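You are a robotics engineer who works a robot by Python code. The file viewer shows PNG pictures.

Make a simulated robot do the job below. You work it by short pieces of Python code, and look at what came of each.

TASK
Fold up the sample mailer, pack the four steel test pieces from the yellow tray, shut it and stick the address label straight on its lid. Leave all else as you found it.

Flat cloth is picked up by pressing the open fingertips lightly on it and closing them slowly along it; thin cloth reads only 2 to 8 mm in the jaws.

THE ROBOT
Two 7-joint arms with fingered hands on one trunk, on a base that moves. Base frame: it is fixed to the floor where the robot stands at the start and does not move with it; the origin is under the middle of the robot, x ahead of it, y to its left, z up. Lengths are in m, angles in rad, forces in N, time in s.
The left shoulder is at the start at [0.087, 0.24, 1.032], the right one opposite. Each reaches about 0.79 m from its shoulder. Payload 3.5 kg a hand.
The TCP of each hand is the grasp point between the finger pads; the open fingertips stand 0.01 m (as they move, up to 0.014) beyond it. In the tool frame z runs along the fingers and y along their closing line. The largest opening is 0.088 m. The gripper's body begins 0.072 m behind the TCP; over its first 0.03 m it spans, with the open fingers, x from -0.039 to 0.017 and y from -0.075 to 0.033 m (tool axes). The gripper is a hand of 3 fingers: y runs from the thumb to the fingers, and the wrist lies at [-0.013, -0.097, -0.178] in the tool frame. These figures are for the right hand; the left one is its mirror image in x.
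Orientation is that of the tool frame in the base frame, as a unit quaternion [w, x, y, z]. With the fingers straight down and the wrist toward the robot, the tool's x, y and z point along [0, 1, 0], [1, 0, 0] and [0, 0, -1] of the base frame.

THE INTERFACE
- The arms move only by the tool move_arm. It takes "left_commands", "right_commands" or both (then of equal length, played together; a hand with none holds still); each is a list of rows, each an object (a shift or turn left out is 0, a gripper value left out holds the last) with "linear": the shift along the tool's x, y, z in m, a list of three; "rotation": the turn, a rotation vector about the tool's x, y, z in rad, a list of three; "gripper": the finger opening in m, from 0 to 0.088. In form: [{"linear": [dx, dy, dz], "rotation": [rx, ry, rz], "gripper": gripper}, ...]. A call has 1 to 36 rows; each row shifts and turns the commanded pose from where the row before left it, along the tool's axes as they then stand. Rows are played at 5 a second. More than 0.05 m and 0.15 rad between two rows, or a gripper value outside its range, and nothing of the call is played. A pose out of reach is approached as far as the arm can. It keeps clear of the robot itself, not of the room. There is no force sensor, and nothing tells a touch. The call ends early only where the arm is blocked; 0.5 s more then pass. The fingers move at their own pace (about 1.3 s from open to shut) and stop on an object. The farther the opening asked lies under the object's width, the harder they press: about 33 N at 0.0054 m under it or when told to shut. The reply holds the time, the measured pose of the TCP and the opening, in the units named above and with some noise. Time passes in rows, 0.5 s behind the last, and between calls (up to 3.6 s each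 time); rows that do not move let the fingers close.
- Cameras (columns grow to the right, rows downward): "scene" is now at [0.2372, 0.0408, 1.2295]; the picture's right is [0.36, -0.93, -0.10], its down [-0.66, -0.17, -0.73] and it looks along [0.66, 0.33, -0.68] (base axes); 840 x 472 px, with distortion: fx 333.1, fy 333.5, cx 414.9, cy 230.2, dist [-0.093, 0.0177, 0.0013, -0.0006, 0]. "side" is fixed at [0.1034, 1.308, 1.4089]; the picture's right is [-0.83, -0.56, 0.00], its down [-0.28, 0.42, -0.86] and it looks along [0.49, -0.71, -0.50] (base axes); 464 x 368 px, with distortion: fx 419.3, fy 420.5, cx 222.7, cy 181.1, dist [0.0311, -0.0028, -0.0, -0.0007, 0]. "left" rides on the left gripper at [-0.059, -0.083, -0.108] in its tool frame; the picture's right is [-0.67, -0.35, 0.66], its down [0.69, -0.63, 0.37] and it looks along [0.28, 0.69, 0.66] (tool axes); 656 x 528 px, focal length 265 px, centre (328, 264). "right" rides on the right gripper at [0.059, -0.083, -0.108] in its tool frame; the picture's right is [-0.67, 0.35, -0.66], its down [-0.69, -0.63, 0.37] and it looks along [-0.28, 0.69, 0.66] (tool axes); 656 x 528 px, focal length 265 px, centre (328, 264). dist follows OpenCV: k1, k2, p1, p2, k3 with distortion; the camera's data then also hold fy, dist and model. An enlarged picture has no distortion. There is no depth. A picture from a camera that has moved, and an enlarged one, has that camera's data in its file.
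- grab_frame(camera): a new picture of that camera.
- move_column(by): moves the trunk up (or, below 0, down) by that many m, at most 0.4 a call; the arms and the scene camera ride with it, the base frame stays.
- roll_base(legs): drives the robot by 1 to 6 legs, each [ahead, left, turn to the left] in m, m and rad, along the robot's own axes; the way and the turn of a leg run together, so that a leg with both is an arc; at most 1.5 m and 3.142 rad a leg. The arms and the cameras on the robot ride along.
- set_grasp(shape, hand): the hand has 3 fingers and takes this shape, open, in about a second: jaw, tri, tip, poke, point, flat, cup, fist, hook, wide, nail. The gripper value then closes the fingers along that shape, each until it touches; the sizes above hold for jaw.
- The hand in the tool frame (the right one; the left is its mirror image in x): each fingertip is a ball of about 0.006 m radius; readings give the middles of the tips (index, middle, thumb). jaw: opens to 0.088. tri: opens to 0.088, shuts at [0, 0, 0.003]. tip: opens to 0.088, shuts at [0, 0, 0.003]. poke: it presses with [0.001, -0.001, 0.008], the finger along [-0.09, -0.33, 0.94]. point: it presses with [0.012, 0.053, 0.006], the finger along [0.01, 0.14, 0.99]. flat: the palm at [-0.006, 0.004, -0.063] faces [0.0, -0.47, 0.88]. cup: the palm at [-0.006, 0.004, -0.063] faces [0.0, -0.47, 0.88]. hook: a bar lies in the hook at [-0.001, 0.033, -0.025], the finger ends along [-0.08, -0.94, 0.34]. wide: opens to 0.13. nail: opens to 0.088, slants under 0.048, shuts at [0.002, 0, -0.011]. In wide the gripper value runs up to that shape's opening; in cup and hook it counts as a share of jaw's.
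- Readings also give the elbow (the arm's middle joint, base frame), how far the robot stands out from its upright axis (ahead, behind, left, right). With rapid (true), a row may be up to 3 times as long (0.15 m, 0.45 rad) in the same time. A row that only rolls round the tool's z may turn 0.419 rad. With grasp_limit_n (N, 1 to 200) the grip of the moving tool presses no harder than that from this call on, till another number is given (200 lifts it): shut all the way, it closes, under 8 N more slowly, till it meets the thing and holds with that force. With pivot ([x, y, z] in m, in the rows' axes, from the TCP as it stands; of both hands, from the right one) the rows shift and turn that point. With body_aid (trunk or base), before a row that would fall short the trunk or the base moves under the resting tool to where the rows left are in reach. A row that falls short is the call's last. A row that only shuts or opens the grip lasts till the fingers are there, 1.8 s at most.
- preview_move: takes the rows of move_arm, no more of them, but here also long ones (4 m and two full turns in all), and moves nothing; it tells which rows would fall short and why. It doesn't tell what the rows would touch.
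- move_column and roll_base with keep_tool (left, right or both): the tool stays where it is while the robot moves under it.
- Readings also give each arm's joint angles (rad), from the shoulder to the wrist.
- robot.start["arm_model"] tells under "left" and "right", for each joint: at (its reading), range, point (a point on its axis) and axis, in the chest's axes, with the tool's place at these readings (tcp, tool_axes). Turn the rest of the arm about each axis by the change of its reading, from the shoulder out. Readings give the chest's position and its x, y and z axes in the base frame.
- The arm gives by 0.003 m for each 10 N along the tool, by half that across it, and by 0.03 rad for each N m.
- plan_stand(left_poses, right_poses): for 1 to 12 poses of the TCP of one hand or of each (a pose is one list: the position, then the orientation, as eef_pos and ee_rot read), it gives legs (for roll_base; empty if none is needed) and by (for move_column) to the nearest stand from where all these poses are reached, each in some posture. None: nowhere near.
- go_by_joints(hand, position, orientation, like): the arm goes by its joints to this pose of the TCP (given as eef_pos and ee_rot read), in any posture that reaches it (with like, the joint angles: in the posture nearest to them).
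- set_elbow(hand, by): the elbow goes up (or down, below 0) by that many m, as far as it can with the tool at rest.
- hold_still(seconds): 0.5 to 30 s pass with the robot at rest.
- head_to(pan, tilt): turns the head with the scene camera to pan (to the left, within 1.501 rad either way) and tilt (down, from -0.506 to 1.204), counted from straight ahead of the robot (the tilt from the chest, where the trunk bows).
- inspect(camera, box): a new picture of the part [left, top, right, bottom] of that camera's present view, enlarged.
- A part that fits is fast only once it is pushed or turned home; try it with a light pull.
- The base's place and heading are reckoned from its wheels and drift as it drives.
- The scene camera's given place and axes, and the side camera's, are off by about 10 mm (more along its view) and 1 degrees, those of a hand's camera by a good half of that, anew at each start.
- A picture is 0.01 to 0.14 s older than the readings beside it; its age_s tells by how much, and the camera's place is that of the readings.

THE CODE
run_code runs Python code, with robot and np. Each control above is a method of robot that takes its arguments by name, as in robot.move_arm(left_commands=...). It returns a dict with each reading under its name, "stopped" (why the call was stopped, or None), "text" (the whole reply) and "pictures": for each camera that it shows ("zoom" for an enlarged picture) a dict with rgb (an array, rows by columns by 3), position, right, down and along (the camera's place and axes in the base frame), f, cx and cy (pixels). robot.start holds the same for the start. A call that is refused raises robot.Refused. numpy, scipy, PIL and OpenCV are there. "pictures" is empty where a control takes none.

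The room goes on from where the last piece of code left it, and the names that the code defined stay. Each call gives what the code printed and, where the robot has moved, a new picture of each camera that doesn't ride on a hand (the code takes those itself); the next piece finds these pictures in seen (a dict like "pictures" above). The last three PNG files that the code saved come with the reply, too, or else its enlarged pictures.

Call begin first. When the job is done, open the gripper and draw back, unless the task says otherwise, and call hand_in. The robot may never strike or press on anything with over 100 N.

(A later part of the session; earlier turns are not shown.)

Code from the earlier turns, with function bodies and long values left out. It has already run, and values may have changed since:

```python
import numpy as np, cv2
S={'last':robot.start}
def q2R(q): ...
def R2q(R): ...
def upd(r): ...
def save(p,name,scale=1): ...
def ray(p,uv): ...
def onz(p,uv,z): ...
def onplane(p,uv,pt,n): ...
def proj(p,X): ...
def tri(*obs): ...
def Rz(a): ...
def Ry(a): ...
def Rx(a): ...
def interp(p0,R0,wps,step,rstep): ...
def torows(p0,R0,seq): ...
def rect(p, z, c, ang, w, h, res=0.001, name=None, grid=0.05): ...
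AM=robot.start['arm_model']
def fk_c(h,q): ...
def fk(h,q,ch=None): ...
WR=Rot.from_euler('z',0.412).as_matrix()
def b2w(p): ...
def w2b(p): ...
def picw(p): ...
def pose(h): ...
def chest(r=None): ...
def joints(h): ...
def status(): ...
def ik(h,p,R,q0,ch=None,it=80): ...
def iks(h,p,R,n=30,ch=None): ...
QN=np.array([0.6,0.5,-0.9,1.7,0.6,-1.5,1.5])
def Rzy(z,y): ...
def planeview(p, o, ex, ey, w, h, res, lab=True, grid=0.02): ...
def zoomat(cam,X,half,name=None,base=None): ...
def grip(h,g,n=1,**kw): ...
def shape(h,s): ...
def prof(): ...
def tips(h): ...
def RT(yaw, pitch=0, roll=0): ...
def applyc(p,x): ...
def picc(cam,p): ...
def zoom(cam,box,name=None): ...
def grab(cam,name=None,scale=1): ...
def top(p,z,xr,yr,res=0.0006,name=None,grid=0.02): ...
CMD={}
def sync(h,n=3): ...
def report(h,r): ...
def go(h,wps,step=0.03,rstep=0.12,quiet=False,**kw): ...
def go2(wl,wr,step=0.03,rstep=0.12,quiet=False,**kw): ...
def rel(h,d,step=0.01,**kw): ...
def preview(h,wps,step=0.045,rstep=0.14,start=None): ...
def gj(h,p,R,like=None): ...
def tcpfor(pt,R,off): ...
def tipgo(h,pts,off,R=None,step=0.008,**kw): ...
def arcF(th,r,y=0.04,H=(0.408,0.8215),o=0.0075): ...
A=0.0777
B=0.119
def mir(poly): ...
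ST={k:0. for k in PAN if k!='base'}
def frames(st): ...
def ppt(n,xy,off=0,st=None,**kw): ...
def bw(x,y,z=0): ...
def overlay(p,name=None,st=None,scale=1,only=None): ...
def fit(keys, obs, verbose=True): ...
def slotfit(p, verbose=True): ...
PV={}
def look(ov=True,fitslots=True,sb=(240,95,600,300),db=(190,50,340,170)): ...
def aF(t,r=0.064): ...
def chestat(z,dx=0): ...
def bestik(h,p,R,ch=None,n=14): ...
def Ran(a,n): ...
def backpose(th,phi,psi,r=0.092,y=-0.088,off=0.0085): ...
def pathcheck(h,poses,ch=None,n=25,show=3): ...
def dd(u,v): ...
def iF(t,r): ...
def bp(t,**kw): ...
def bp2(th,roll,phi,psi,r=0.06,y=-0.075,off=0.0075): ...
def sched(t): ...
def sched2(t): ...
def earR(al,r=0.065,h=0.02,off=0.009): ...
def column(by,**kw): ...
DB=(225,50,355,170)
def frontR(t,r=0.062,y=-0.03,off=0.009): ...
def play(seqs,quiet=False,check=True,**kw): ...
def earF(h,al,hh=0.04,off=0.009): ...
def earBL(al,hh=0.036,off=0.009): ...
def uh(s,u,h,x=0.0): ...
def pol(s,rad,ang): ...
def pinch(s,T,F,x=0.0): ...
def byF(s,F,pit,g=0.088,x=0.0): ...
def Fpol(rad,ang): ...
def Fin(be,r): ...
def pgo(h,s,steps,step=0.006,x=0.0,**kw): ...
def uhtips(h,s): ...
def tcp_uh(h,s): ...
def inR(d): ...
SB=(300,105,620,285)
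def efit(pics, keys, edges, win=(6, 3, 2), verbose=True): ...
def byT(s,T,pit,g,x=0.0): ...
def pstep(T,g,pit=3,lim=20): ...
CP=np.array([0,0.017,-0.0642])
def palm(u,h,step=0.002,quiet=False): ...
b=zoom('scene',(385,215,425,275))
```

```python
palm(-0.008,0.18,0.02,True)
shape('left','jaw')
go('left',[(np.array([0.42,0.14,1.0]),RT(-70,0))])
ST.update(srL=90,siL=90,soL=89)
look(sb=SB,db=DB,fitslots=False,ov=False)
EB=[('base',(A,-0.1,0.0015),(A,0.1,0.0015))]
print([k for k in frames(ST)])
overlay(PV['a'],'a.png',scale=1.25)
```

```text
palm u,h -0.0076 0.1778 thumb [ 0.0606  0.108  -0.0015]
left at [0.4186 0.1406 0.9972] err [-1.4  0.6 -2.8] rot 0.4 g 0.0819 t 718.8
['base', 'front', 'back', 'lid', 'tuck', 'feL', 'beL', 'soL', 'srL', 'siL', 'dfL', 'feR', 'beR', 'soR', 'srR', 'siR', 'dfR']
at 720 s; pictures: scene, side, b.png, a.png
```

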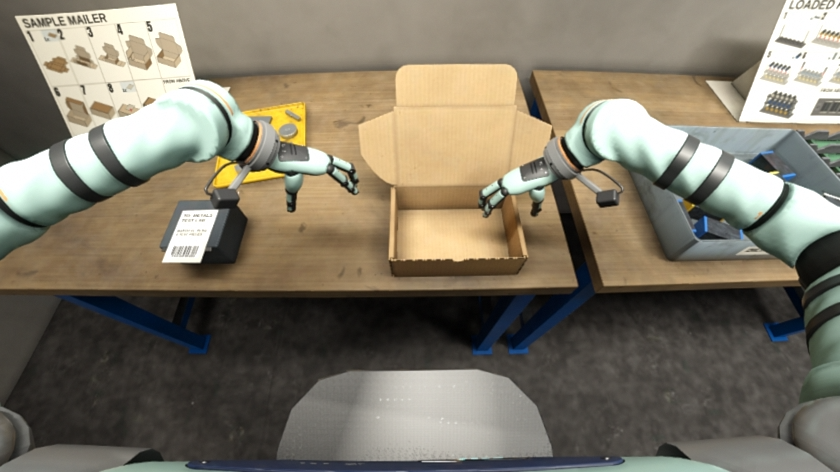

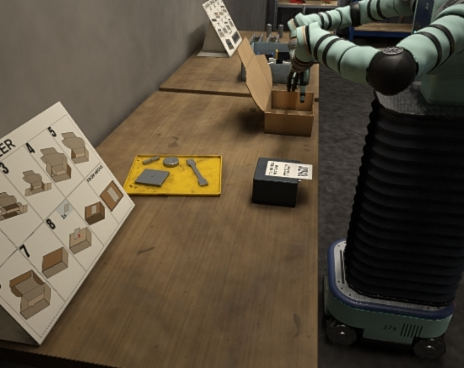

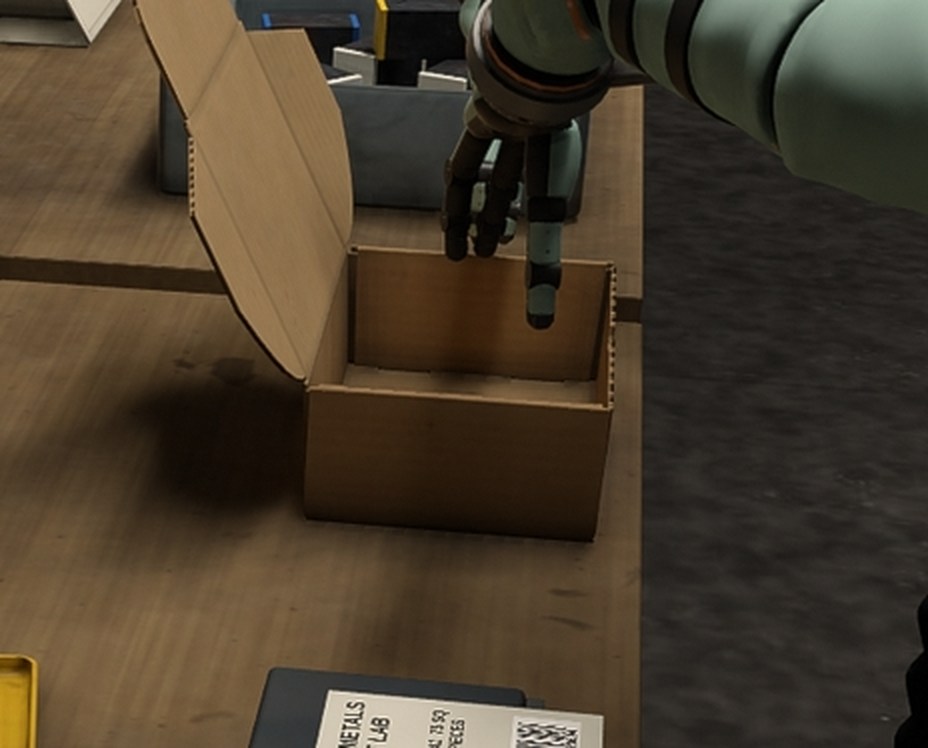

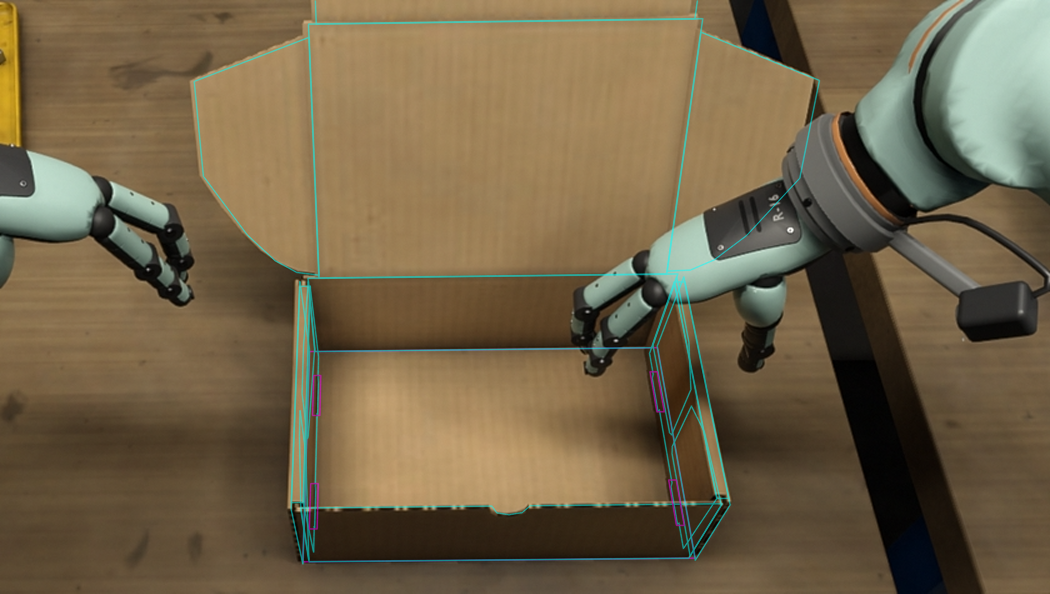

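```python
shape('right','wide')
RpR=RT(90+ST['yaw'],8)
def palmR(u,h,step=0.002,quiet=False): 
    go('right',[(uh(-1,u,h)-RpR@CP,RpR)],step=step,quiet=quiet)
    q=(pose('right')[0]+pose('right')[1]@CP-bw(0,0,0.823))@Rz(ST['yaw']); print('palm u,h',round(-q[1]-B,4),round(q[2],4),'thumb',uhtips('right',-1)[2])
a=zoomat('left',uh(-1,-0.01,0.005,-0.04),22,'a.png')
palmR(-0.008,0.16,0.02); palmR(-0.008,0.09,0.012); palmR(-0.008,0.076); palmR(-0.008,0.066,0.0015)
palmR(-0.008,0.080,0.003); palmR(-0.008,0.18,0.015)
b=zoomat('left',uh(-1,-0.01,0.005,-0.04),22,'b.png')
```

```text
right at [ 0.4404 -0.2003  0.9168] err [ 3.1 -2.4 -0.3] rot 0.2 g 0.1298 t 726.4
palm u,h -0.0054 0.1598 thumb [0.0743 0.0966 0.0028]
right at [ 0.4403 -0.2011  0.8482] err [ 3.  -3.1  1.1] rot 0.2 g 0.1298 t 729.4
palm u,h -0.0049 0.0911 thumb [0.075  0.0281 0.0027]
right at [ 0.4404 -0.1989  0.8355] err [ 3.1 -1.   2.4] rot 0.3 g 0.1298 t 731.9
palm u,h -0.0069 0.0785 thumb [0.0729 0.0153 0.0026]
right at [ 0.4411 -0.1986  0.833 ] err [ 3.8 -0.6  9.9] rot 0.5 g 0.1298 t 734.2
palm u,h -0.007 0.076 thumb [0.0725 0.0125 0.0033]
right at [ 0.4396 -0.1995  0.8361] err [ 2.3 -1.6 -1. ] rot 0.1 g 0.1298 t 736.1
palm u,h -0.0063 0.0791 thumb [0.0735 0.016  0.0019]
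right at [ 0.4401 -0.1993  0.9379] err [ 2.8 -1.4  0.8] rot 0.1 g 0.1298 t 738.7
palm u,h -0.0066 0.1809 thumb [0.0733 0.1178 0.0025]
at 740 s; pictures: scene, side, a.png, b.png
```

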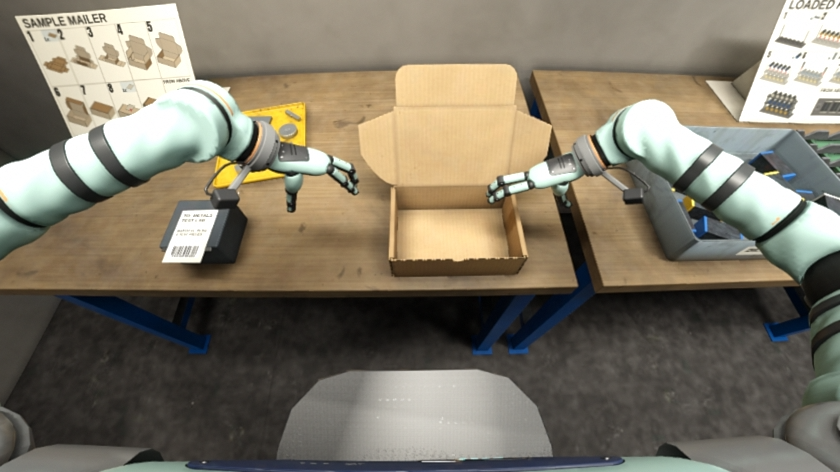

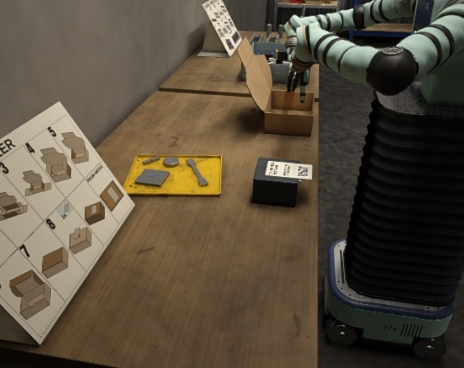

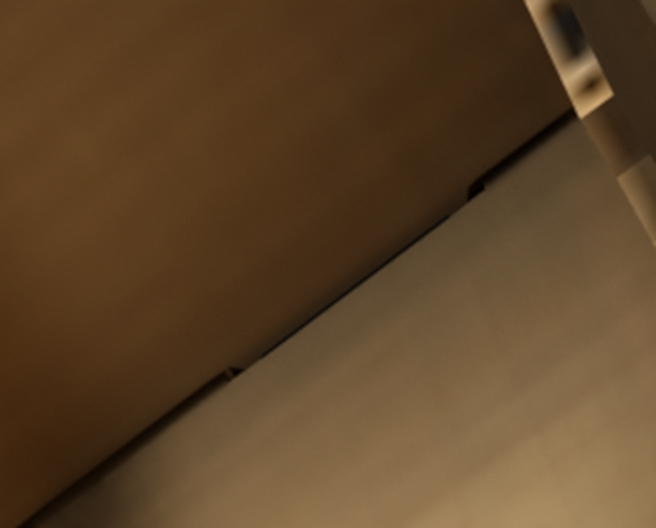

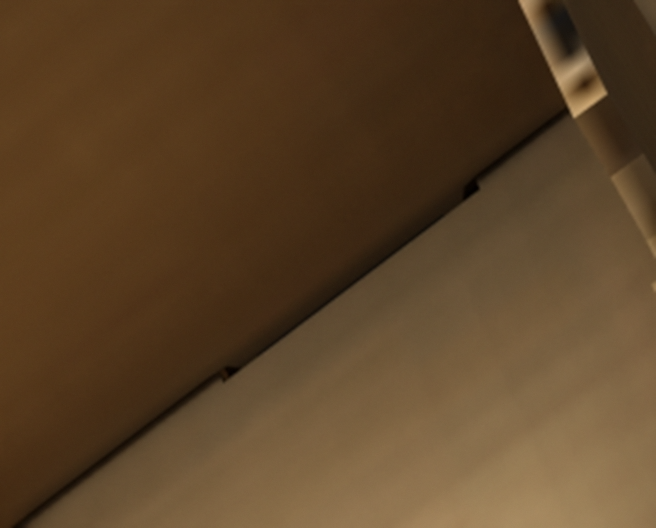

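```python
shape('right','jaw')
go('right',[(np.array([0.38,-0.24,1.02]),RT(60,0))])
go('left',[(np.array([0.36,0.16,1.02]),RT(-70,0))])
upd(robot.head_to(pan=0.5,tilt=0.7))
a=zoomat('scene',np.array([0.75,0.38,0.825]),75,'a.png')
b=zoom('side',(115,135,235,215)); save(b,'b.png',2)
```

```text
right at [ 0.3828 -0.2429  1.018 ] err [ 2.8 -2.9 -2. ] rot 0.3 g 0.0798 t 745.5
left at [0.3594 0.1597 1.0168] err [-0.6 -0.3 -3.2] rot 0.5 g 0.0819 t 747.3
at 751 s; pictures: scene, side, a.png, b.png
```

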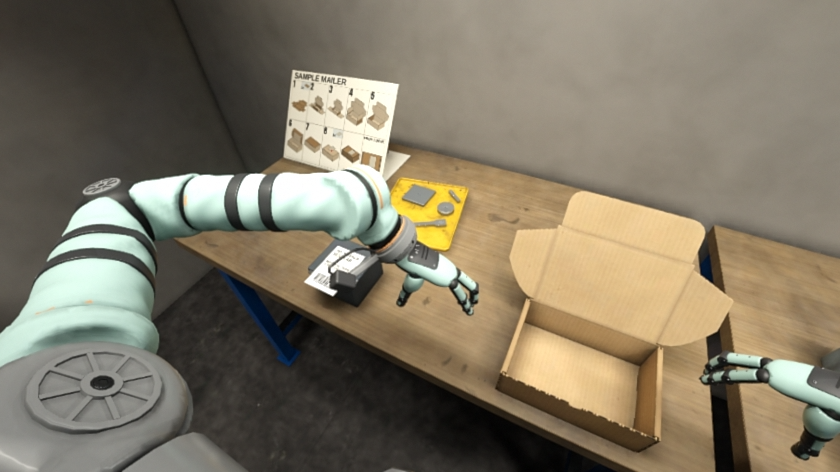

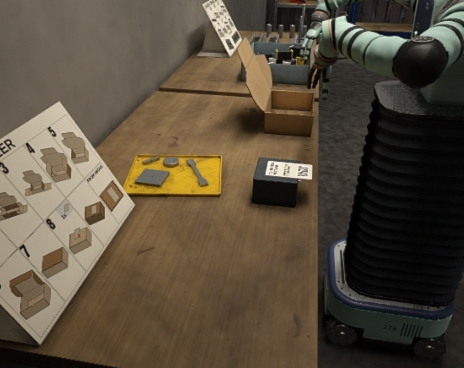

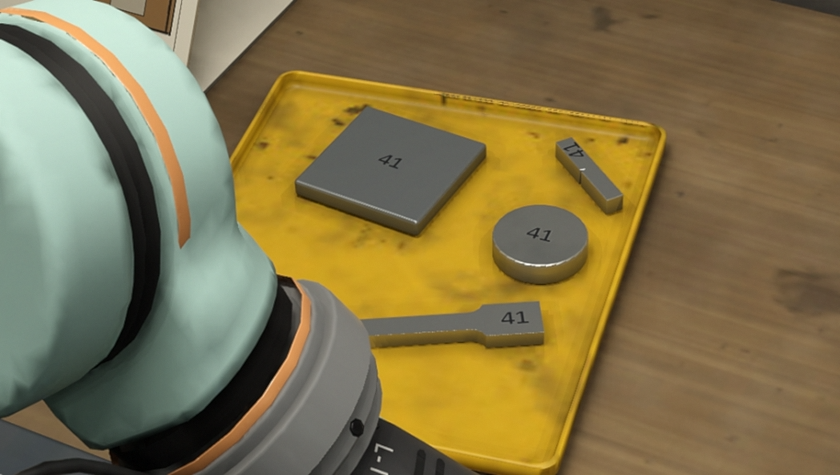

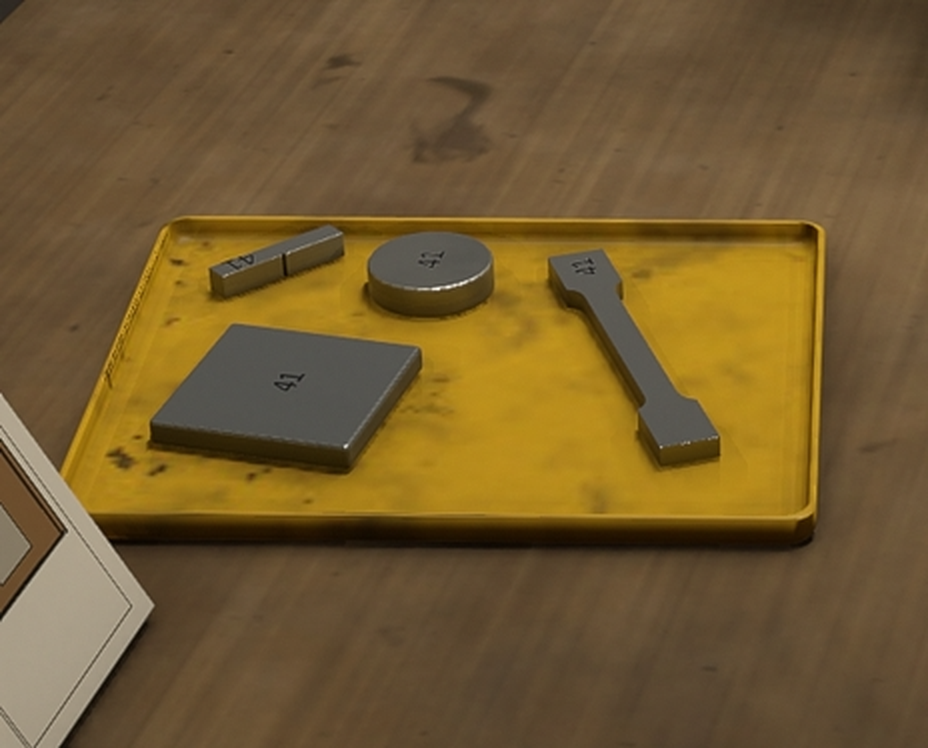

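```python
go('left',[(np.array([0.37,0.15,0.875]),RT(-70,0))])
pa=zoomat('scene',np.array([0.75,0.38,0.825]),60); save(pa,'a.png',1.5)
pb=b
top(pa,0.832,(0.58,0.92),(0.22,0.55),res=0.0004,name='b.png')
top(pb,0.832,(0.58,0.92),(0.22,0.55),res=0.0004,name='c.png')
print(pa['rgb'].shape,pb['rgb'].shape)
```

```text
left at [0.3691 0.1513 0.8735] err [-0.9  1.3 -1.5] rot 0.5 g 0.0819 t 755.7
(475, 840, 3) (374, 464, 3)
at 757 s; pictures: scene, side, a.png, b.png, c.png
```

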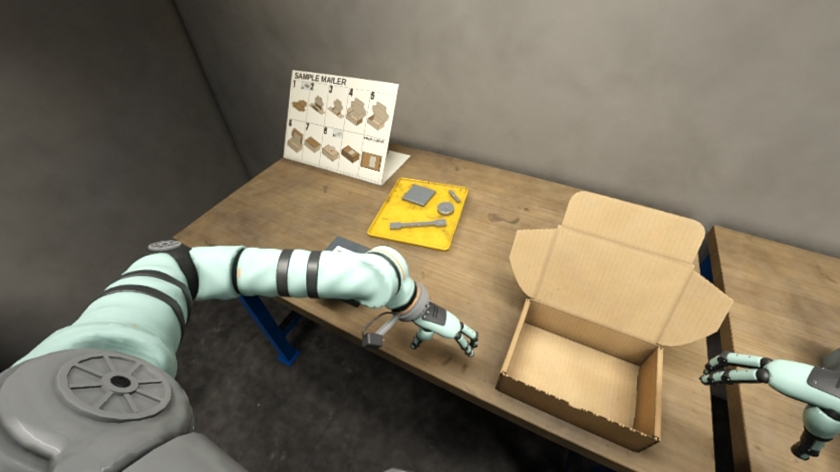

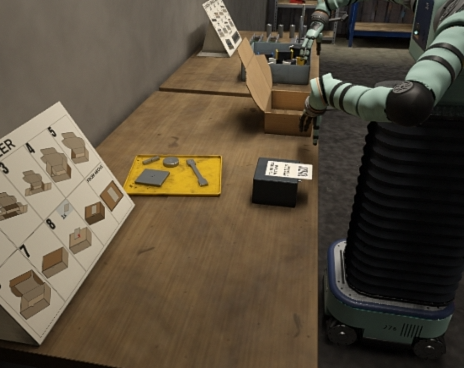

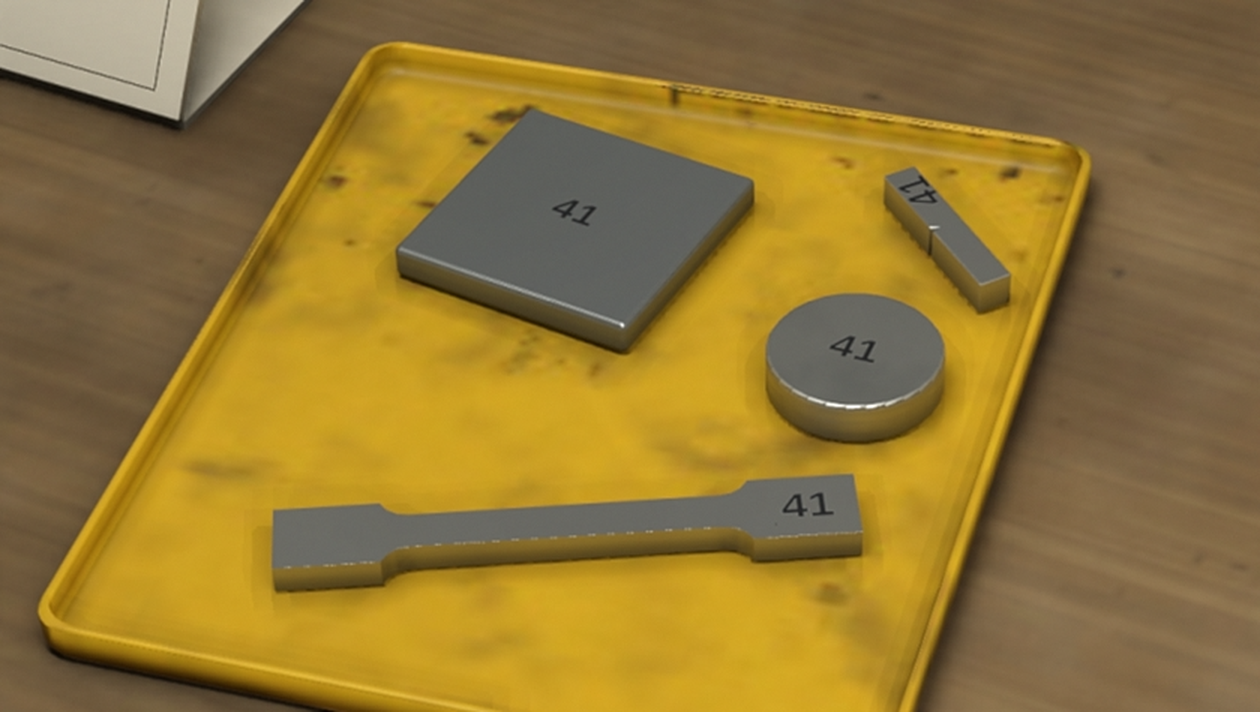

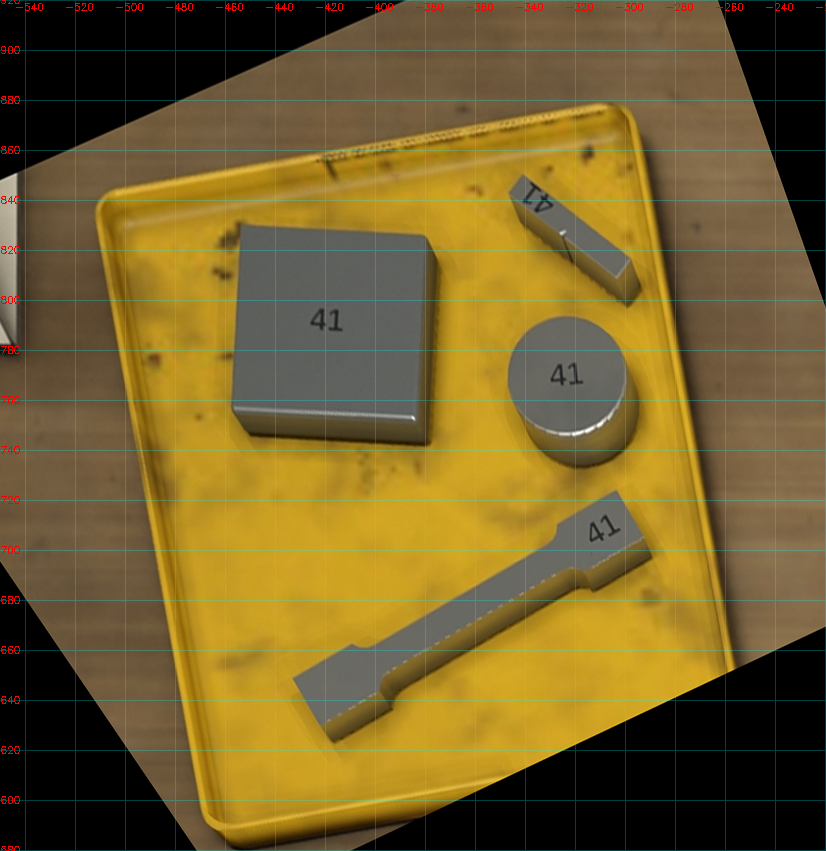

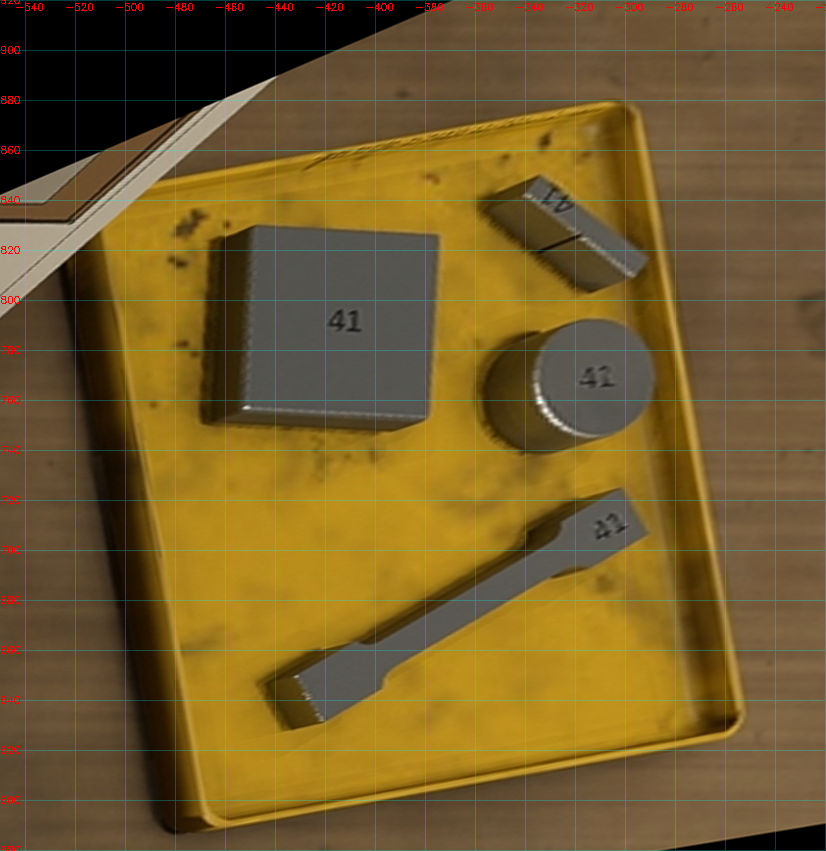

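```python
def pl(uv): return np.array([0.92-uv[1]*0.0004,0.55-uv[0]*0.0004,0.832])
def t2(u1,u2):
    X,e=tri((pa,proj(pa,pl(u1))[0]),(pb,proj(pb,pl(u2))[0])); return X.round(4),np.round(e,4)
P={'plNR':((416,418),(428,419)),'plNL':((233,406),(244,407)),'plFR':((427,236),(439,235)),'plFL':((241,225),(253,226)),
'disc':((567,375),(594,378)),'ch1':((524,175),(540,176)),'ch2':((631,259),(647,259)),'ch3':((617,277),(633,277)),'ch4':((509,193),(525,194)),
'db1':((617,490),(621,488)),'db2':((645,537),(649,534)),'db3':((293,679),(297,675)),'db4':((323,725),(325,722)),
'floor1':((588,153),(545,140)),'floor2':((474,190),(430,178)),'floor3':((223,273),(178,263)),'floor4':((650,597),(604,584)),'rim':((615,104),(620,102))}
PT3={}
for k,(u,v) in P.items():
    X,e=t2(u,v); PT3[k]=X; print(k,X,e)
print(robot.start.get('text','')[-900:])
print(S['last']['text'])
```

```text
plNR [0.751  0.3825 0.834 ] [0.0002 0.0002]
plNL [0.7559 0.4556 0.8338] [0.0002 0.0002]
plFR [0.8242 0.3783 0.8339] [0.0005 0.0005]
plFL [0.8279 0.4523 0.834 ] [0.0002 0.0002]
disc [0.7657 0.3212 0.8365] [0.0004 0.0004]
ch1 [0.8473 0.3392 0.8346] [0.0003 0.0003]
ch2 [0.8142 0.2966 0.8345] [0.0005 0.0005]
ch3 [0.807  0.3022 0.8345] [0.0005 0.0005]
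ch4 [0.8401 0.3451 0.8346] [0.0003 0.0003]
db1 [0.7242 0.303  0.8325] [0.0004 0.0004]
db2 [0.7057 0.2919 0.8324] [0.0006 0.0006]
db3 [0.6491 0.4327 0.8324] [0.0008 0.0008]
db4 [0.6306 0.4208 0.8321] [0.0006 0.0006]
floor1 [0.8696 0.3185 0.824 ] [0.0006 0.0006]
floor2 [0.8545 0.3648 0.8239] [0.0004 0.0004]
floor3 [0.8204 0.4665 0.8239] [0.0001 0.0001]
floor4 [0.69   0.2935 0.8235] [0.0005 0.0005]
rim [0.8783 0.3038 0.8326] [0.0004 0.0004]
_rot: [0.0, 0.706, 0.708, 0.0]
left_gripper_width: 0.0876
left_shape: jaw
left_fingertips: [[-0.0055, 0.0488, 0.0019], [0.0098, 0.0492, 0.0038], [0.0, -0.0499, 0.0012]]
left_joint angles: [-0.38, 1.625, 1.571, 1.976, 2.569, -2.211, 1.227]
left_elbow: [0.081, 0.5402, 1.0838]
right_eef_pos: [0.4047, -0.0114, 1.0632]
right_ee_rot: [0.0, 0.707, 0.707, -0.002]
right_gripper_width: 0.0876
right_shape: jaw
right_fingertips: [[0.0046, 0.0483, 0.0023], [-0.0089, 0.05, 0.0021], [0.0007, -0.0498, 0.0006]]
right_joint angles: [2.477, 0.909, -1.319, 2.129, -2.115, 1.958, -2.012]
right_elbow: [0.3352, -0.3117, 1.2501]
trunk travel left (down, up): [-0.125, 0.33]
robot x, y, heading: [0.0032, 0.0009, 0.002]
stands out: [0.469, 0.238, 0.606, 0.365]
chest position: [0.0579, 0.002, 1.039]
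chest axes: [[0.9587, -0.0004, -0.2843], [0.0, 1.0, -0.0015], [0.2843, 0.0014, 0.9587]]
head pan, tilt: [0.382, 0.478]
t: 755.7
left_eef_pos: [0.5537, 0.1794, 0.8735]
left_ee_rot: [0.003, 0.928, 0.374, 0.0]
left_gripper_width: 0.0819
left_shape: jaw
left_fingertips: [[-0.0051, 0.05, 0.0024], [0.0095, 0.0505, 0.0037], [0.0, -0.0507, 0.001]]
left_joint angles: [0.628, 1.073, -0.977, 2.059, 1.431, -0.92, 0.005]
left_elbow: [0.2523, 0.405, 1.1067]
right_eef_pos: [0.7241, -0.1762, 1.018]
right_ee_rot: [0.0, 0.053, 0.999, 0.003]
right_gripper_width: 0.0798
right_shape: jaw
right_fingertips: [[0.0047, 0.0496, 0.0019], [-0.0103, 0.0499, 0.0033], [0.0005, -0.0503, 0.0006]]
right_joint angles: [0.649, 1.515, -0.668, 2.201, 1.93, -0.986, -0.014]
right_elbow: [0.6097, -0.5359, 1.2261]
left joints allow a turn about the tool's z of: [4.189, -2.269]
trunk travel left (down, up): [-0.303, 0.152]
robot x, y, heading: [0.276, -0.107, 0.412]
stands out: [0.429, 0.262, 0.545, 0.594]
chest position: [0.2675, -0.1098, 1.2278]
chest axes: [[0.9143, 0.4, -0.0644], [-0.4008, 0.9162, 0.0003], [0.0591, 0.0256, 0.9979]]
head pan, tilt: [0.497, 0.702]
at 757 s; pictures: none, as the robot has not moved
```

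```python
PC={'plate':(np.array([0.7897,0.417,0.8335]),-3.3),'disc':(np.array([0.7657,0.3212,0.8335]),10),'charpy':(np.array([0.827,0.3208,0.8335]),-37.8),'bone':(np.array([0.6774,0.362,0.8335]),30.1)}
def pz(p,R): return [float(x) for x in w2b(np.array(p,float))]+R2q(WR@R)
poses=[pz(p,RT(y)) for p,y in PC.values()]
r=robot.plan_stand(left_poses=poses); print(r['text'])
r=robot.plan_stand(left_poses=poses+[pz([0.438,-0.078,0.835],RT(-60))]); print(r['text'])
def chs(z,dx=0,dy=0,hd=0):
    p,R=chestat(z); return Rz(hd)@p+np.array([dx,dy,0]),Rz(hd)@R
for cfg in [(1.04,0,0,0),(0.93,0,0,0),(1.04,0.06,0,0),(1.04,0.06,0.12,0),(1.04,0.03,0.17,-20),(1.0,0.03,0.17,-20),(1.08,0.04,0.15,-25)]:
    out=[]
    for k,(p,y) in PC.items():
        s=iks('left',p,RT(y),6,chs(*cfg)); out.append((k,round(s[0][0],2) if s else None))
    print(cfg,out)
```

```text
legs: [[0.15, 0.0, 0.0], [0.0, 0.0, -0.262]]
by: -0.2
legs: [[0.15, 0.075, 0.0], [0.0, 0.0, -0.262]]
by: -0.2
(1.04, 0, 0, 0) [('plate', None), ('disc', np.float64(0.78)), ('charpy', None), ('bone', np.float64(0.35))]
(0.93, 0, 0, 0) [('plate', np.float64(0.21)), ('disc', np.float64(1.08)), ('charpy', None), ('bone', np.float64(0.51))]
(1.04, 0.06, 0, 0) [('plate', np.float64(0.39)), ('disc', np.float64(0.43)), ('charpy', None), ('bone', np.float64(0.16))]
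(1.04, 0.06, 0.12, 0) [('plate', np.float64(0.56)), ('disc', np.float64(0.46)), ('charpy', np.float64(0.4)), ('bone', np.float64(0.1))]
(1.04, 0.03, 0.17, -20) [('plate', np.float64(1.02)), ('disc', np.float64(0.59)), ('charpy', np.float64(0.94)), ('bone', np.float64(0.57))]
(1.0, 0.03, 0.17, -20) [('plate', np.float64(0.6)), ('disc', np.float64(0.86)), ('charpy', np.float64(0.95)), ('bone', np.float64(0.48))]
(1.08, 0.04, 0.15, -25) [('plate', np.float64(0.79)), ('disc', np.float64(0.92)), ('charpy', np.float64(0.77)), ('bone', np.float64(0.53))]
at 760 s; pictures: scene, side
```

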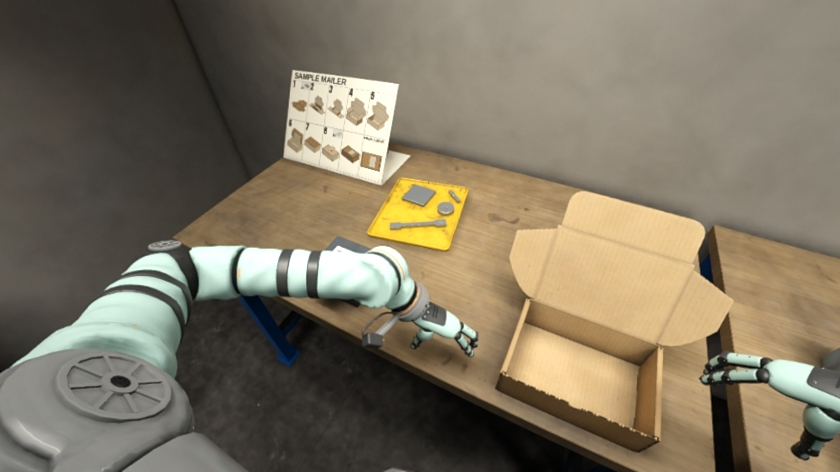

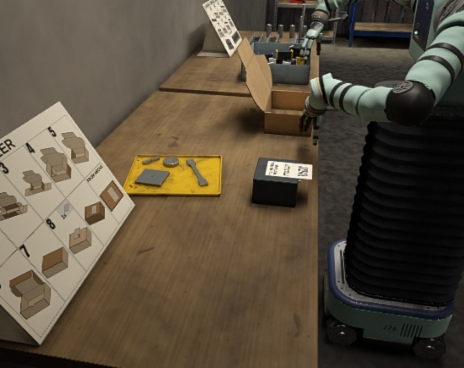

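```python
print(QN)
print(np.array(AM['left']['range']).round(2))
for cfg in [(1.08,0.02,0.12,-22),(1.08,0.03,0.12,-22),(1.06,0.02,0.12,-22),(1.06,0.03,0.14,-20),(1.10,0.04,0.14,-25)]:
    ch=chs(*cfg); sh=fk('left',QN,ch)[2][1]
    out=[]
    for k,(p,y) in PC.items():
        w=p+RT(y)@np.array([0.013,-0.097,-0.178]); out.append((k,round(float(np.linalg.norm(w-sh)),3)))
    print(cfg,sh.round(3),out)
```

```text
[ 0.6  0.5 -0.9  1.7  0.6 -1.5  1.5]
[[-1.15  2.97]
 [-0.4   2.57]
 [-2.57  2.57]
 [ 0.03  2.51]
 [-2.86  2.86]
 [-2.86  2.86]
 [-3.    3.  ]]
(1.08, 0.02, 0.12, -22) [0.191 0.308 1.073] [('plate', 0.522), ('disc', 0.481), ('charpy', 0.577), ('bone', 0.401)]
(1.08, 0.03, 0.12, -22) [0.201 0.308 1.073] [('plate', 0.513), ('disc', 0.471), ('charpy', 0.567), ('bone', 0.391)]
(1.06, 0.02, 0.12, -22) [0.197 0.305 1.052] [('plate', 0.515), ('disc', 0.473), ('charpy', 0.569), ('bone', 0.392)]
(1.06, 0.03, 0.14, -20) [0.201 0.331 1.052] [('plate', 0.506), ('disc', 0.469), ('charpy', 0.562), ('bone', 0.389)]
(1.1, 0.04, 0.14, -25) [0.214 0.321 1.094] [('plate', 0.5), ('disc', 0.461), ('charpy', 0.555), ('bone', 0.382)]
at 760 s; pictures: none, as the robot has not moved
```

```python
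go('left',[(np.array([0.37,0.17,0.99]),RT(-70,0)),(np.array([0.42,0.27,1.02]),RT(-40,0))])
r=upd(robot.roll_base(legs=[[0.0,0.12,0.0],[0,0,-0.384]])); print(r['stopped'],r['robot x, y, heading'] if 'robot x, y, heading' in r else '')
for h in('left','right'): sync(h,1)
column(-0.148,keep_tool='both')
status()
b=zoom('side',(250,60,464,300)); save(b,'b.png',2)
```

```text
left at [0.4199 0.2718 1.0166] err [-0.1  1.8 -3.4] rot 0.2 g 0.0819 t 765.1
None [0.2296, 0.0024, 0.016]
left [0.491  0.2111 1.0187] z [ 0. -0. -1.] y [ 0.47 -0.88  0.  ] g 0.0819 jaw j [ 1.09  1.99 -0.56  2.27  2.3  -1.06  0.34] el [0.31 0.55 1.19]
right [ 0.2618 -0.2475  1.0202] z [ 0.  0. -1.] y [0.79 0.61 0.  ] g 0.0798 jaw j [ 0.92  2.01 -0.37  2.3   2.59 -1.08 -0.08] el [-0.09 -0.4   1.2 ]
t 773.0 chest [0.041  0.1055 1.0736] base [0.2296, 0.0024, 0.018] stopped None
at 774 s; pictures: scene, side, b.png
```

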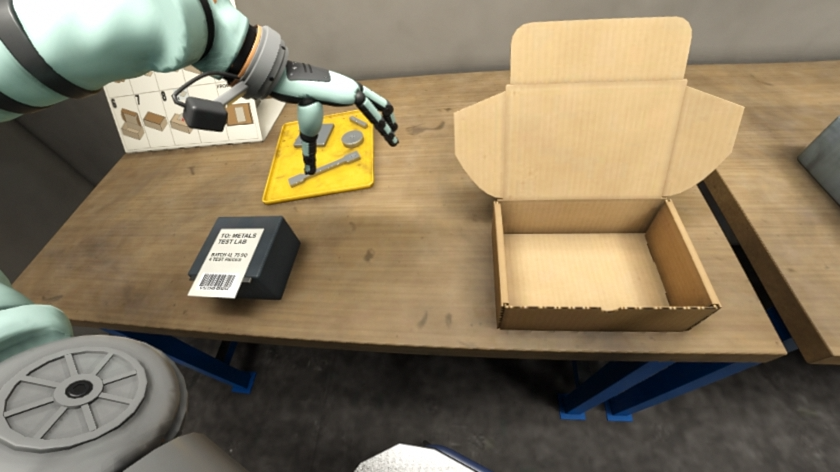

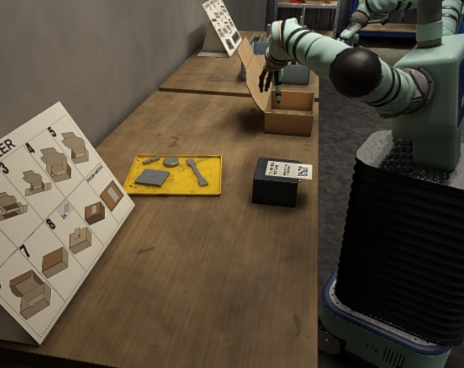

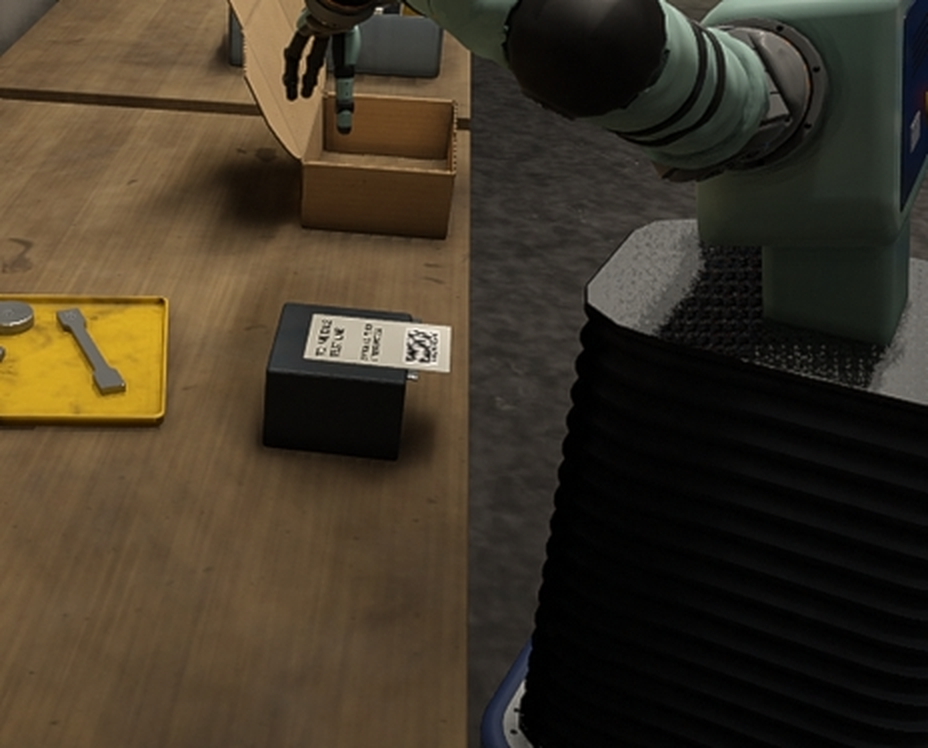

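```python
r=upd(robot.roll_base(legs=[[0.037,0.015,0.0]])); print(r['stopped'])
for h in('left','right'): sync(h,1)
go('left',[(np.array([0.50,0.19,0.95]),RT(-75,0))])
status()
pa2=zoomat('scene',np.array([0.75,0.38,0.825]),65)
top(pa2,0.832,(0.58,0.92),(0.22,0.55),res=0.0004,name='b.png')
a=zoomat('scene',bw(0.02,0,0.89),190); overlay(a,'a.png',scale=1.25)
```

```text
None
left at [0.4989 0.1895 0.9507] err [-1.1 -0.5  0.7] rot 0.4 g 0.0819 t 781.3
left [0.4989 0.1895 0.9507] z [ 0. -0. -1.] y [ 0.26 -0.96  0.  ] g 0.0819 jaw j [ 0.99  1.9  -0.63  2.39  2.13 -0.9   0.18] el [0.37 0.55 1.16]
right [ 0.3005 -0.2483  1.0183] z [-0.  0. -1.] y [0.79 0.61 0.  ] g 0.0798 jaw j [ 0.91  2.01 -0.37  2.3   2.59 -1.08 -0.07] el [-0.05 -0.39  1.19]
t 781.3 chest [0.0792 0.1044 1.0744] base [0.2612, 0.0178, 0.019] stopped None
at 784 s; pictures: scene, side, b.png, a.png
```

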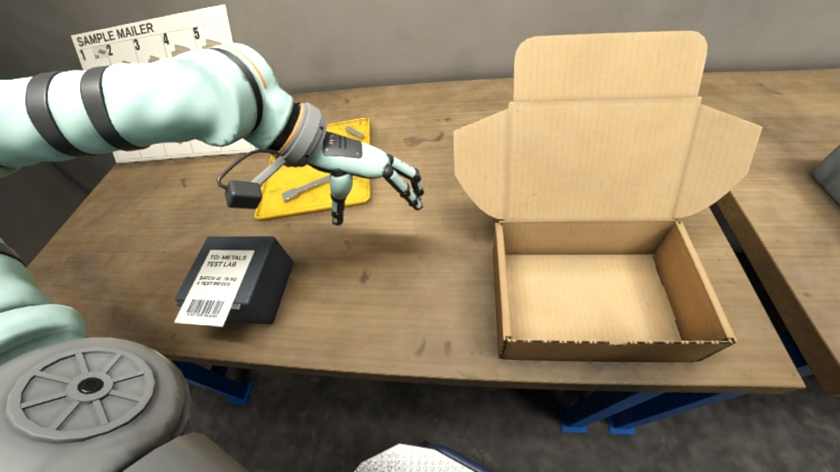

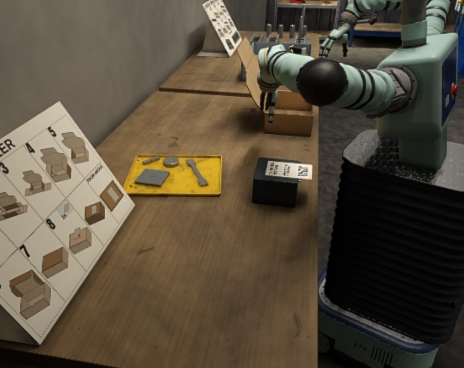

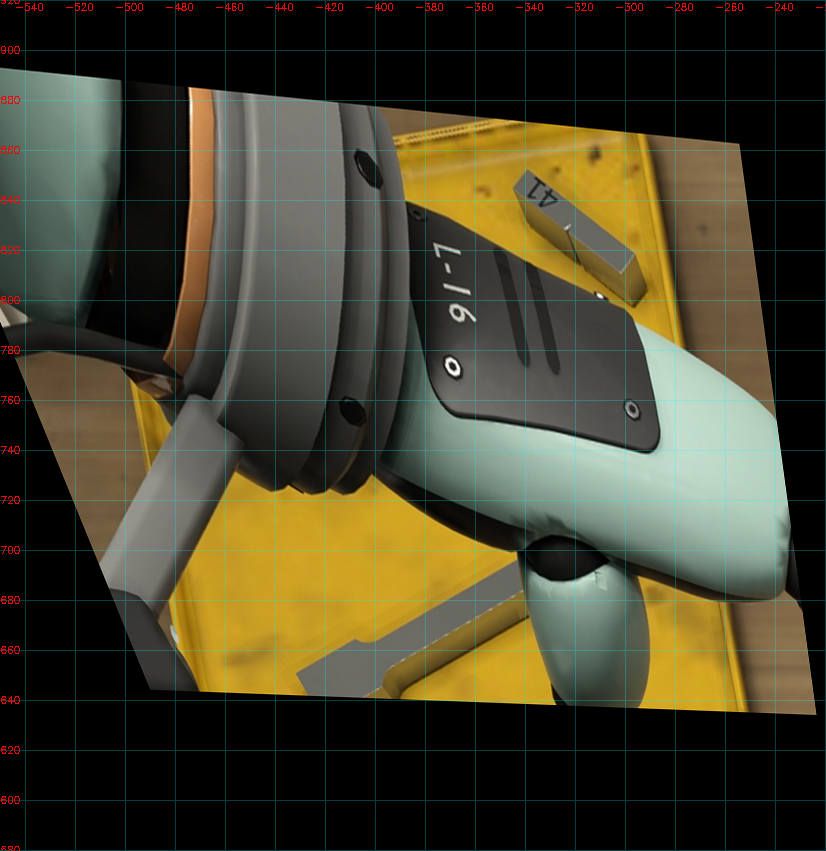

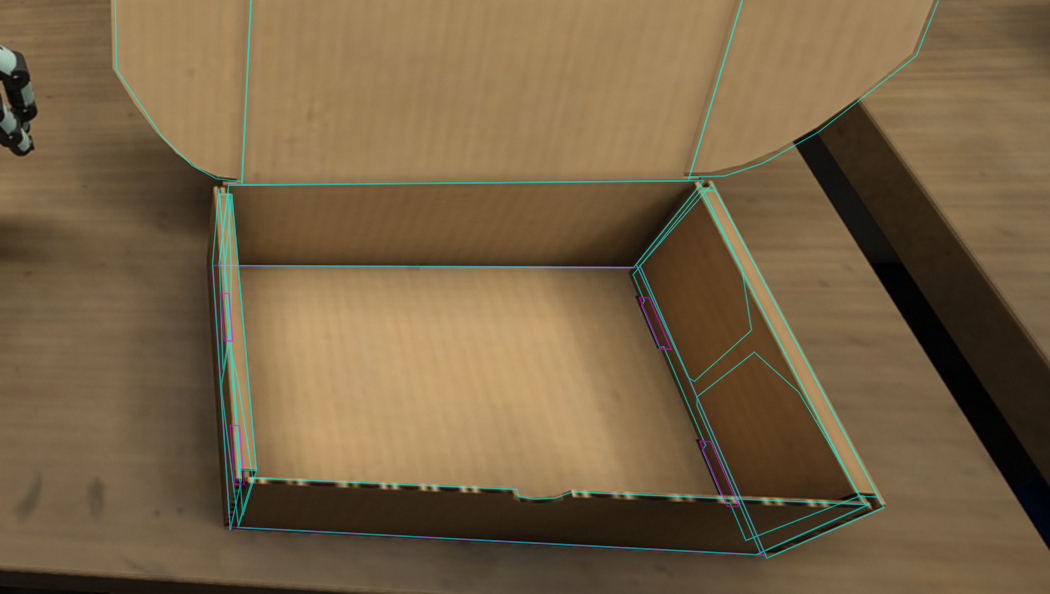

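```python
for k in PC: PC[k]=(PC[k][0]+np.array([0.0015,-0.0013,0]),PC[k][1])
p,y=PC['charpy']
go('left',[(np.array([0.62,0.25,0.95]),RT(-55)),(np.array([p[0],p[1],0.90]),RT(y))])
status()
for g in (0.06,0.045,0.03,0.022,0.01):
    grip('left',g,2); q,R=pose('left'); print(g,round(S['last']['left_gripper_width'],4),((tips('left')-q)@R).round(4).tolist())
grip('left',0.023,2)
grab('left','c.png',1.3)
```

```text
left at [0.8312 0.3177 0.8986] err [ 2.7 -1.8 -1.4] rot 0.2 g 0.0819 t 790.3
left [0.8312 0.3177 0.8986] z [ 0. -0. -1.] y [ 0.79 -0.62  0.  ] g 0.0819 jaw j [ 1.19  1.28 -0.74  1.    1.98 -1.23 -0.02] el [0.48 0.46 1.05]
right [ 0.3011 -0.2481  1.0182] z [-0.  0. -1.] y [ 0.79  0.61 -0.  ] g 0.0798 jaw j [ 0.92  2.01 -0.37  2.3   2.59 -1.07 -0.08] el [-0.05 -0.4   1.2 ]
t 790.3 chest [0.0802 0.1051 1.0749] base [0.2612, 0.0178, 0.019] stopped None
0.06 0.0588 [[-0.0052, 0.036, 0.0028], [0.0088, 0.0363, 0.0032], [0.0007, -0.0355, 0.0017]]
0.045 0.0445 [[-0.005, 0.029, 0.0045], [0.0091, 0.0279, 0.0026], [-0.0, -0.029, 0.003]]
0.03 0.0305 [[-0.0046, 0.0209, 0.0044], [0.0082, 0.0212, 0.003], [-0.0002, -0.0226, 0.0016]]
0.022 0.0217 [[-0.0044, 0.0158, 0.0031], [0.0094, 0.0175, 0.003], [0.0002, -0.0161, 0.0022]]
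0.01 0.0086 [[-0.005, 0.0109, 0.0031], [0.009, 0.0111, 0.0046], [-0.0001, -0.0122, 0.0029]]
at 801 s; pictures: scene, side, c.png
```

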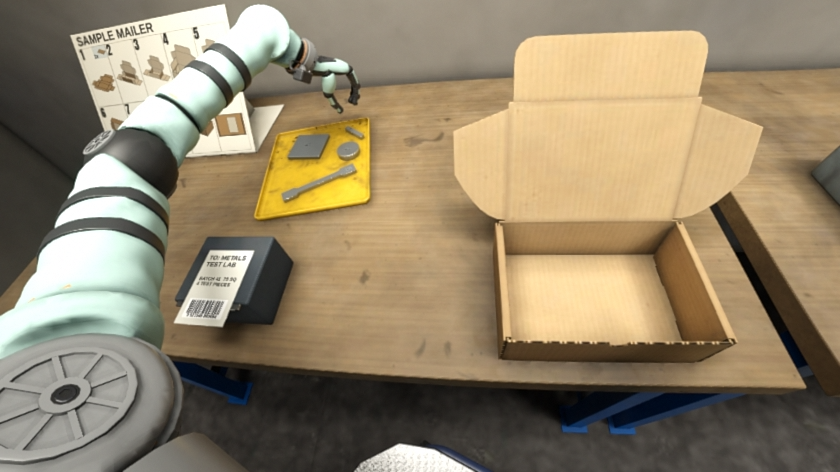

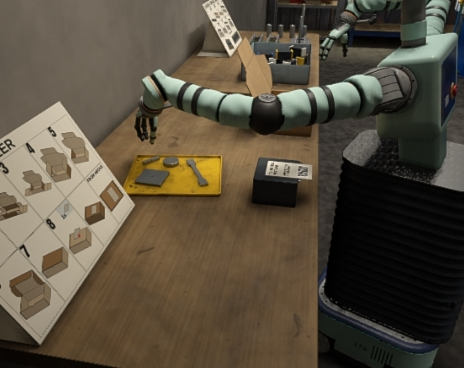

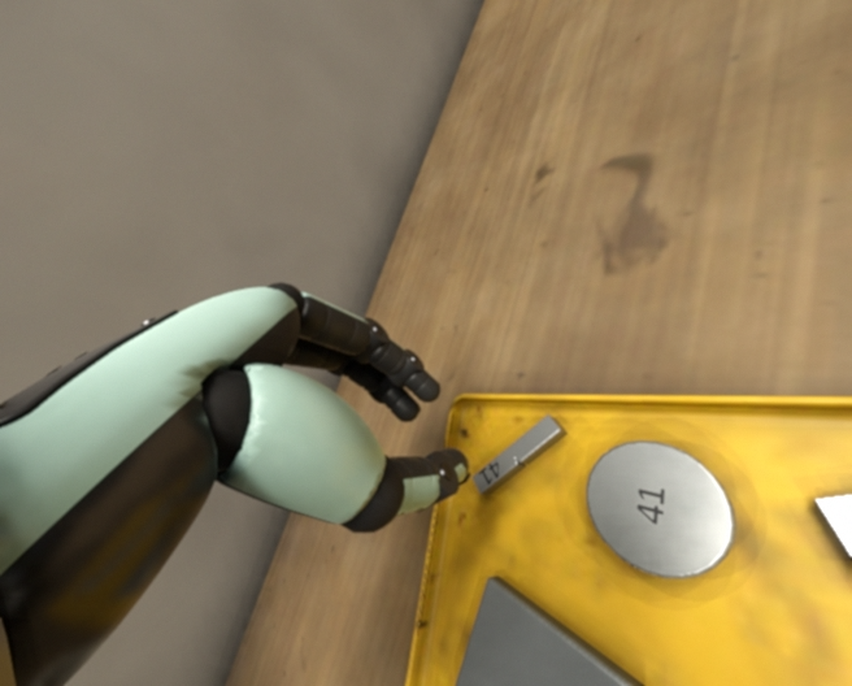

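```python
def meas(h,n=2):
    ps=[pose(h)[0]]
    for i in range(n): upd(robot.hold_still(seconds=0.5)); ps.append(pose(h)[0])
    return np.mean(ps,0)
def servo(h,p,R,step=0.01,it=1):
    p=np.array(p,float); off=CMD[h][0]-meas(h,1); off=np.clip(off,-0.004,0.004)
    go(h,[(p+off,R)],step=step,quiet=True)
    for i in range(it):
        e=p-meas(h)
        if np.abs(e).max()<0.0007: break
        go(h,[(CMD[h][0]+np.clip(e,-0.003,0.003),R)],quiet=True)
    print(h,'at',meas(h,1).round(4),'want',p.round(4))
servo('left',[p[0],p[1],0.848],RT(y))
a=zoomat('scene',np.array([p[0],p[1],0.84]),30,'a.png')
b=zoomat('side',np.array([p[0],p[1],0.84]),25); save(b,'b.png',1.6)
c=zoomat('left',np.array([p[0],p[1],0.835]),90,'c.png')
```

```text
left at [0.8284 0.3195 0.8486] want [0.8285 0.3195 0.848 ]
at 814 s; pictures: scene, side, a.png, b.png, c.png
```

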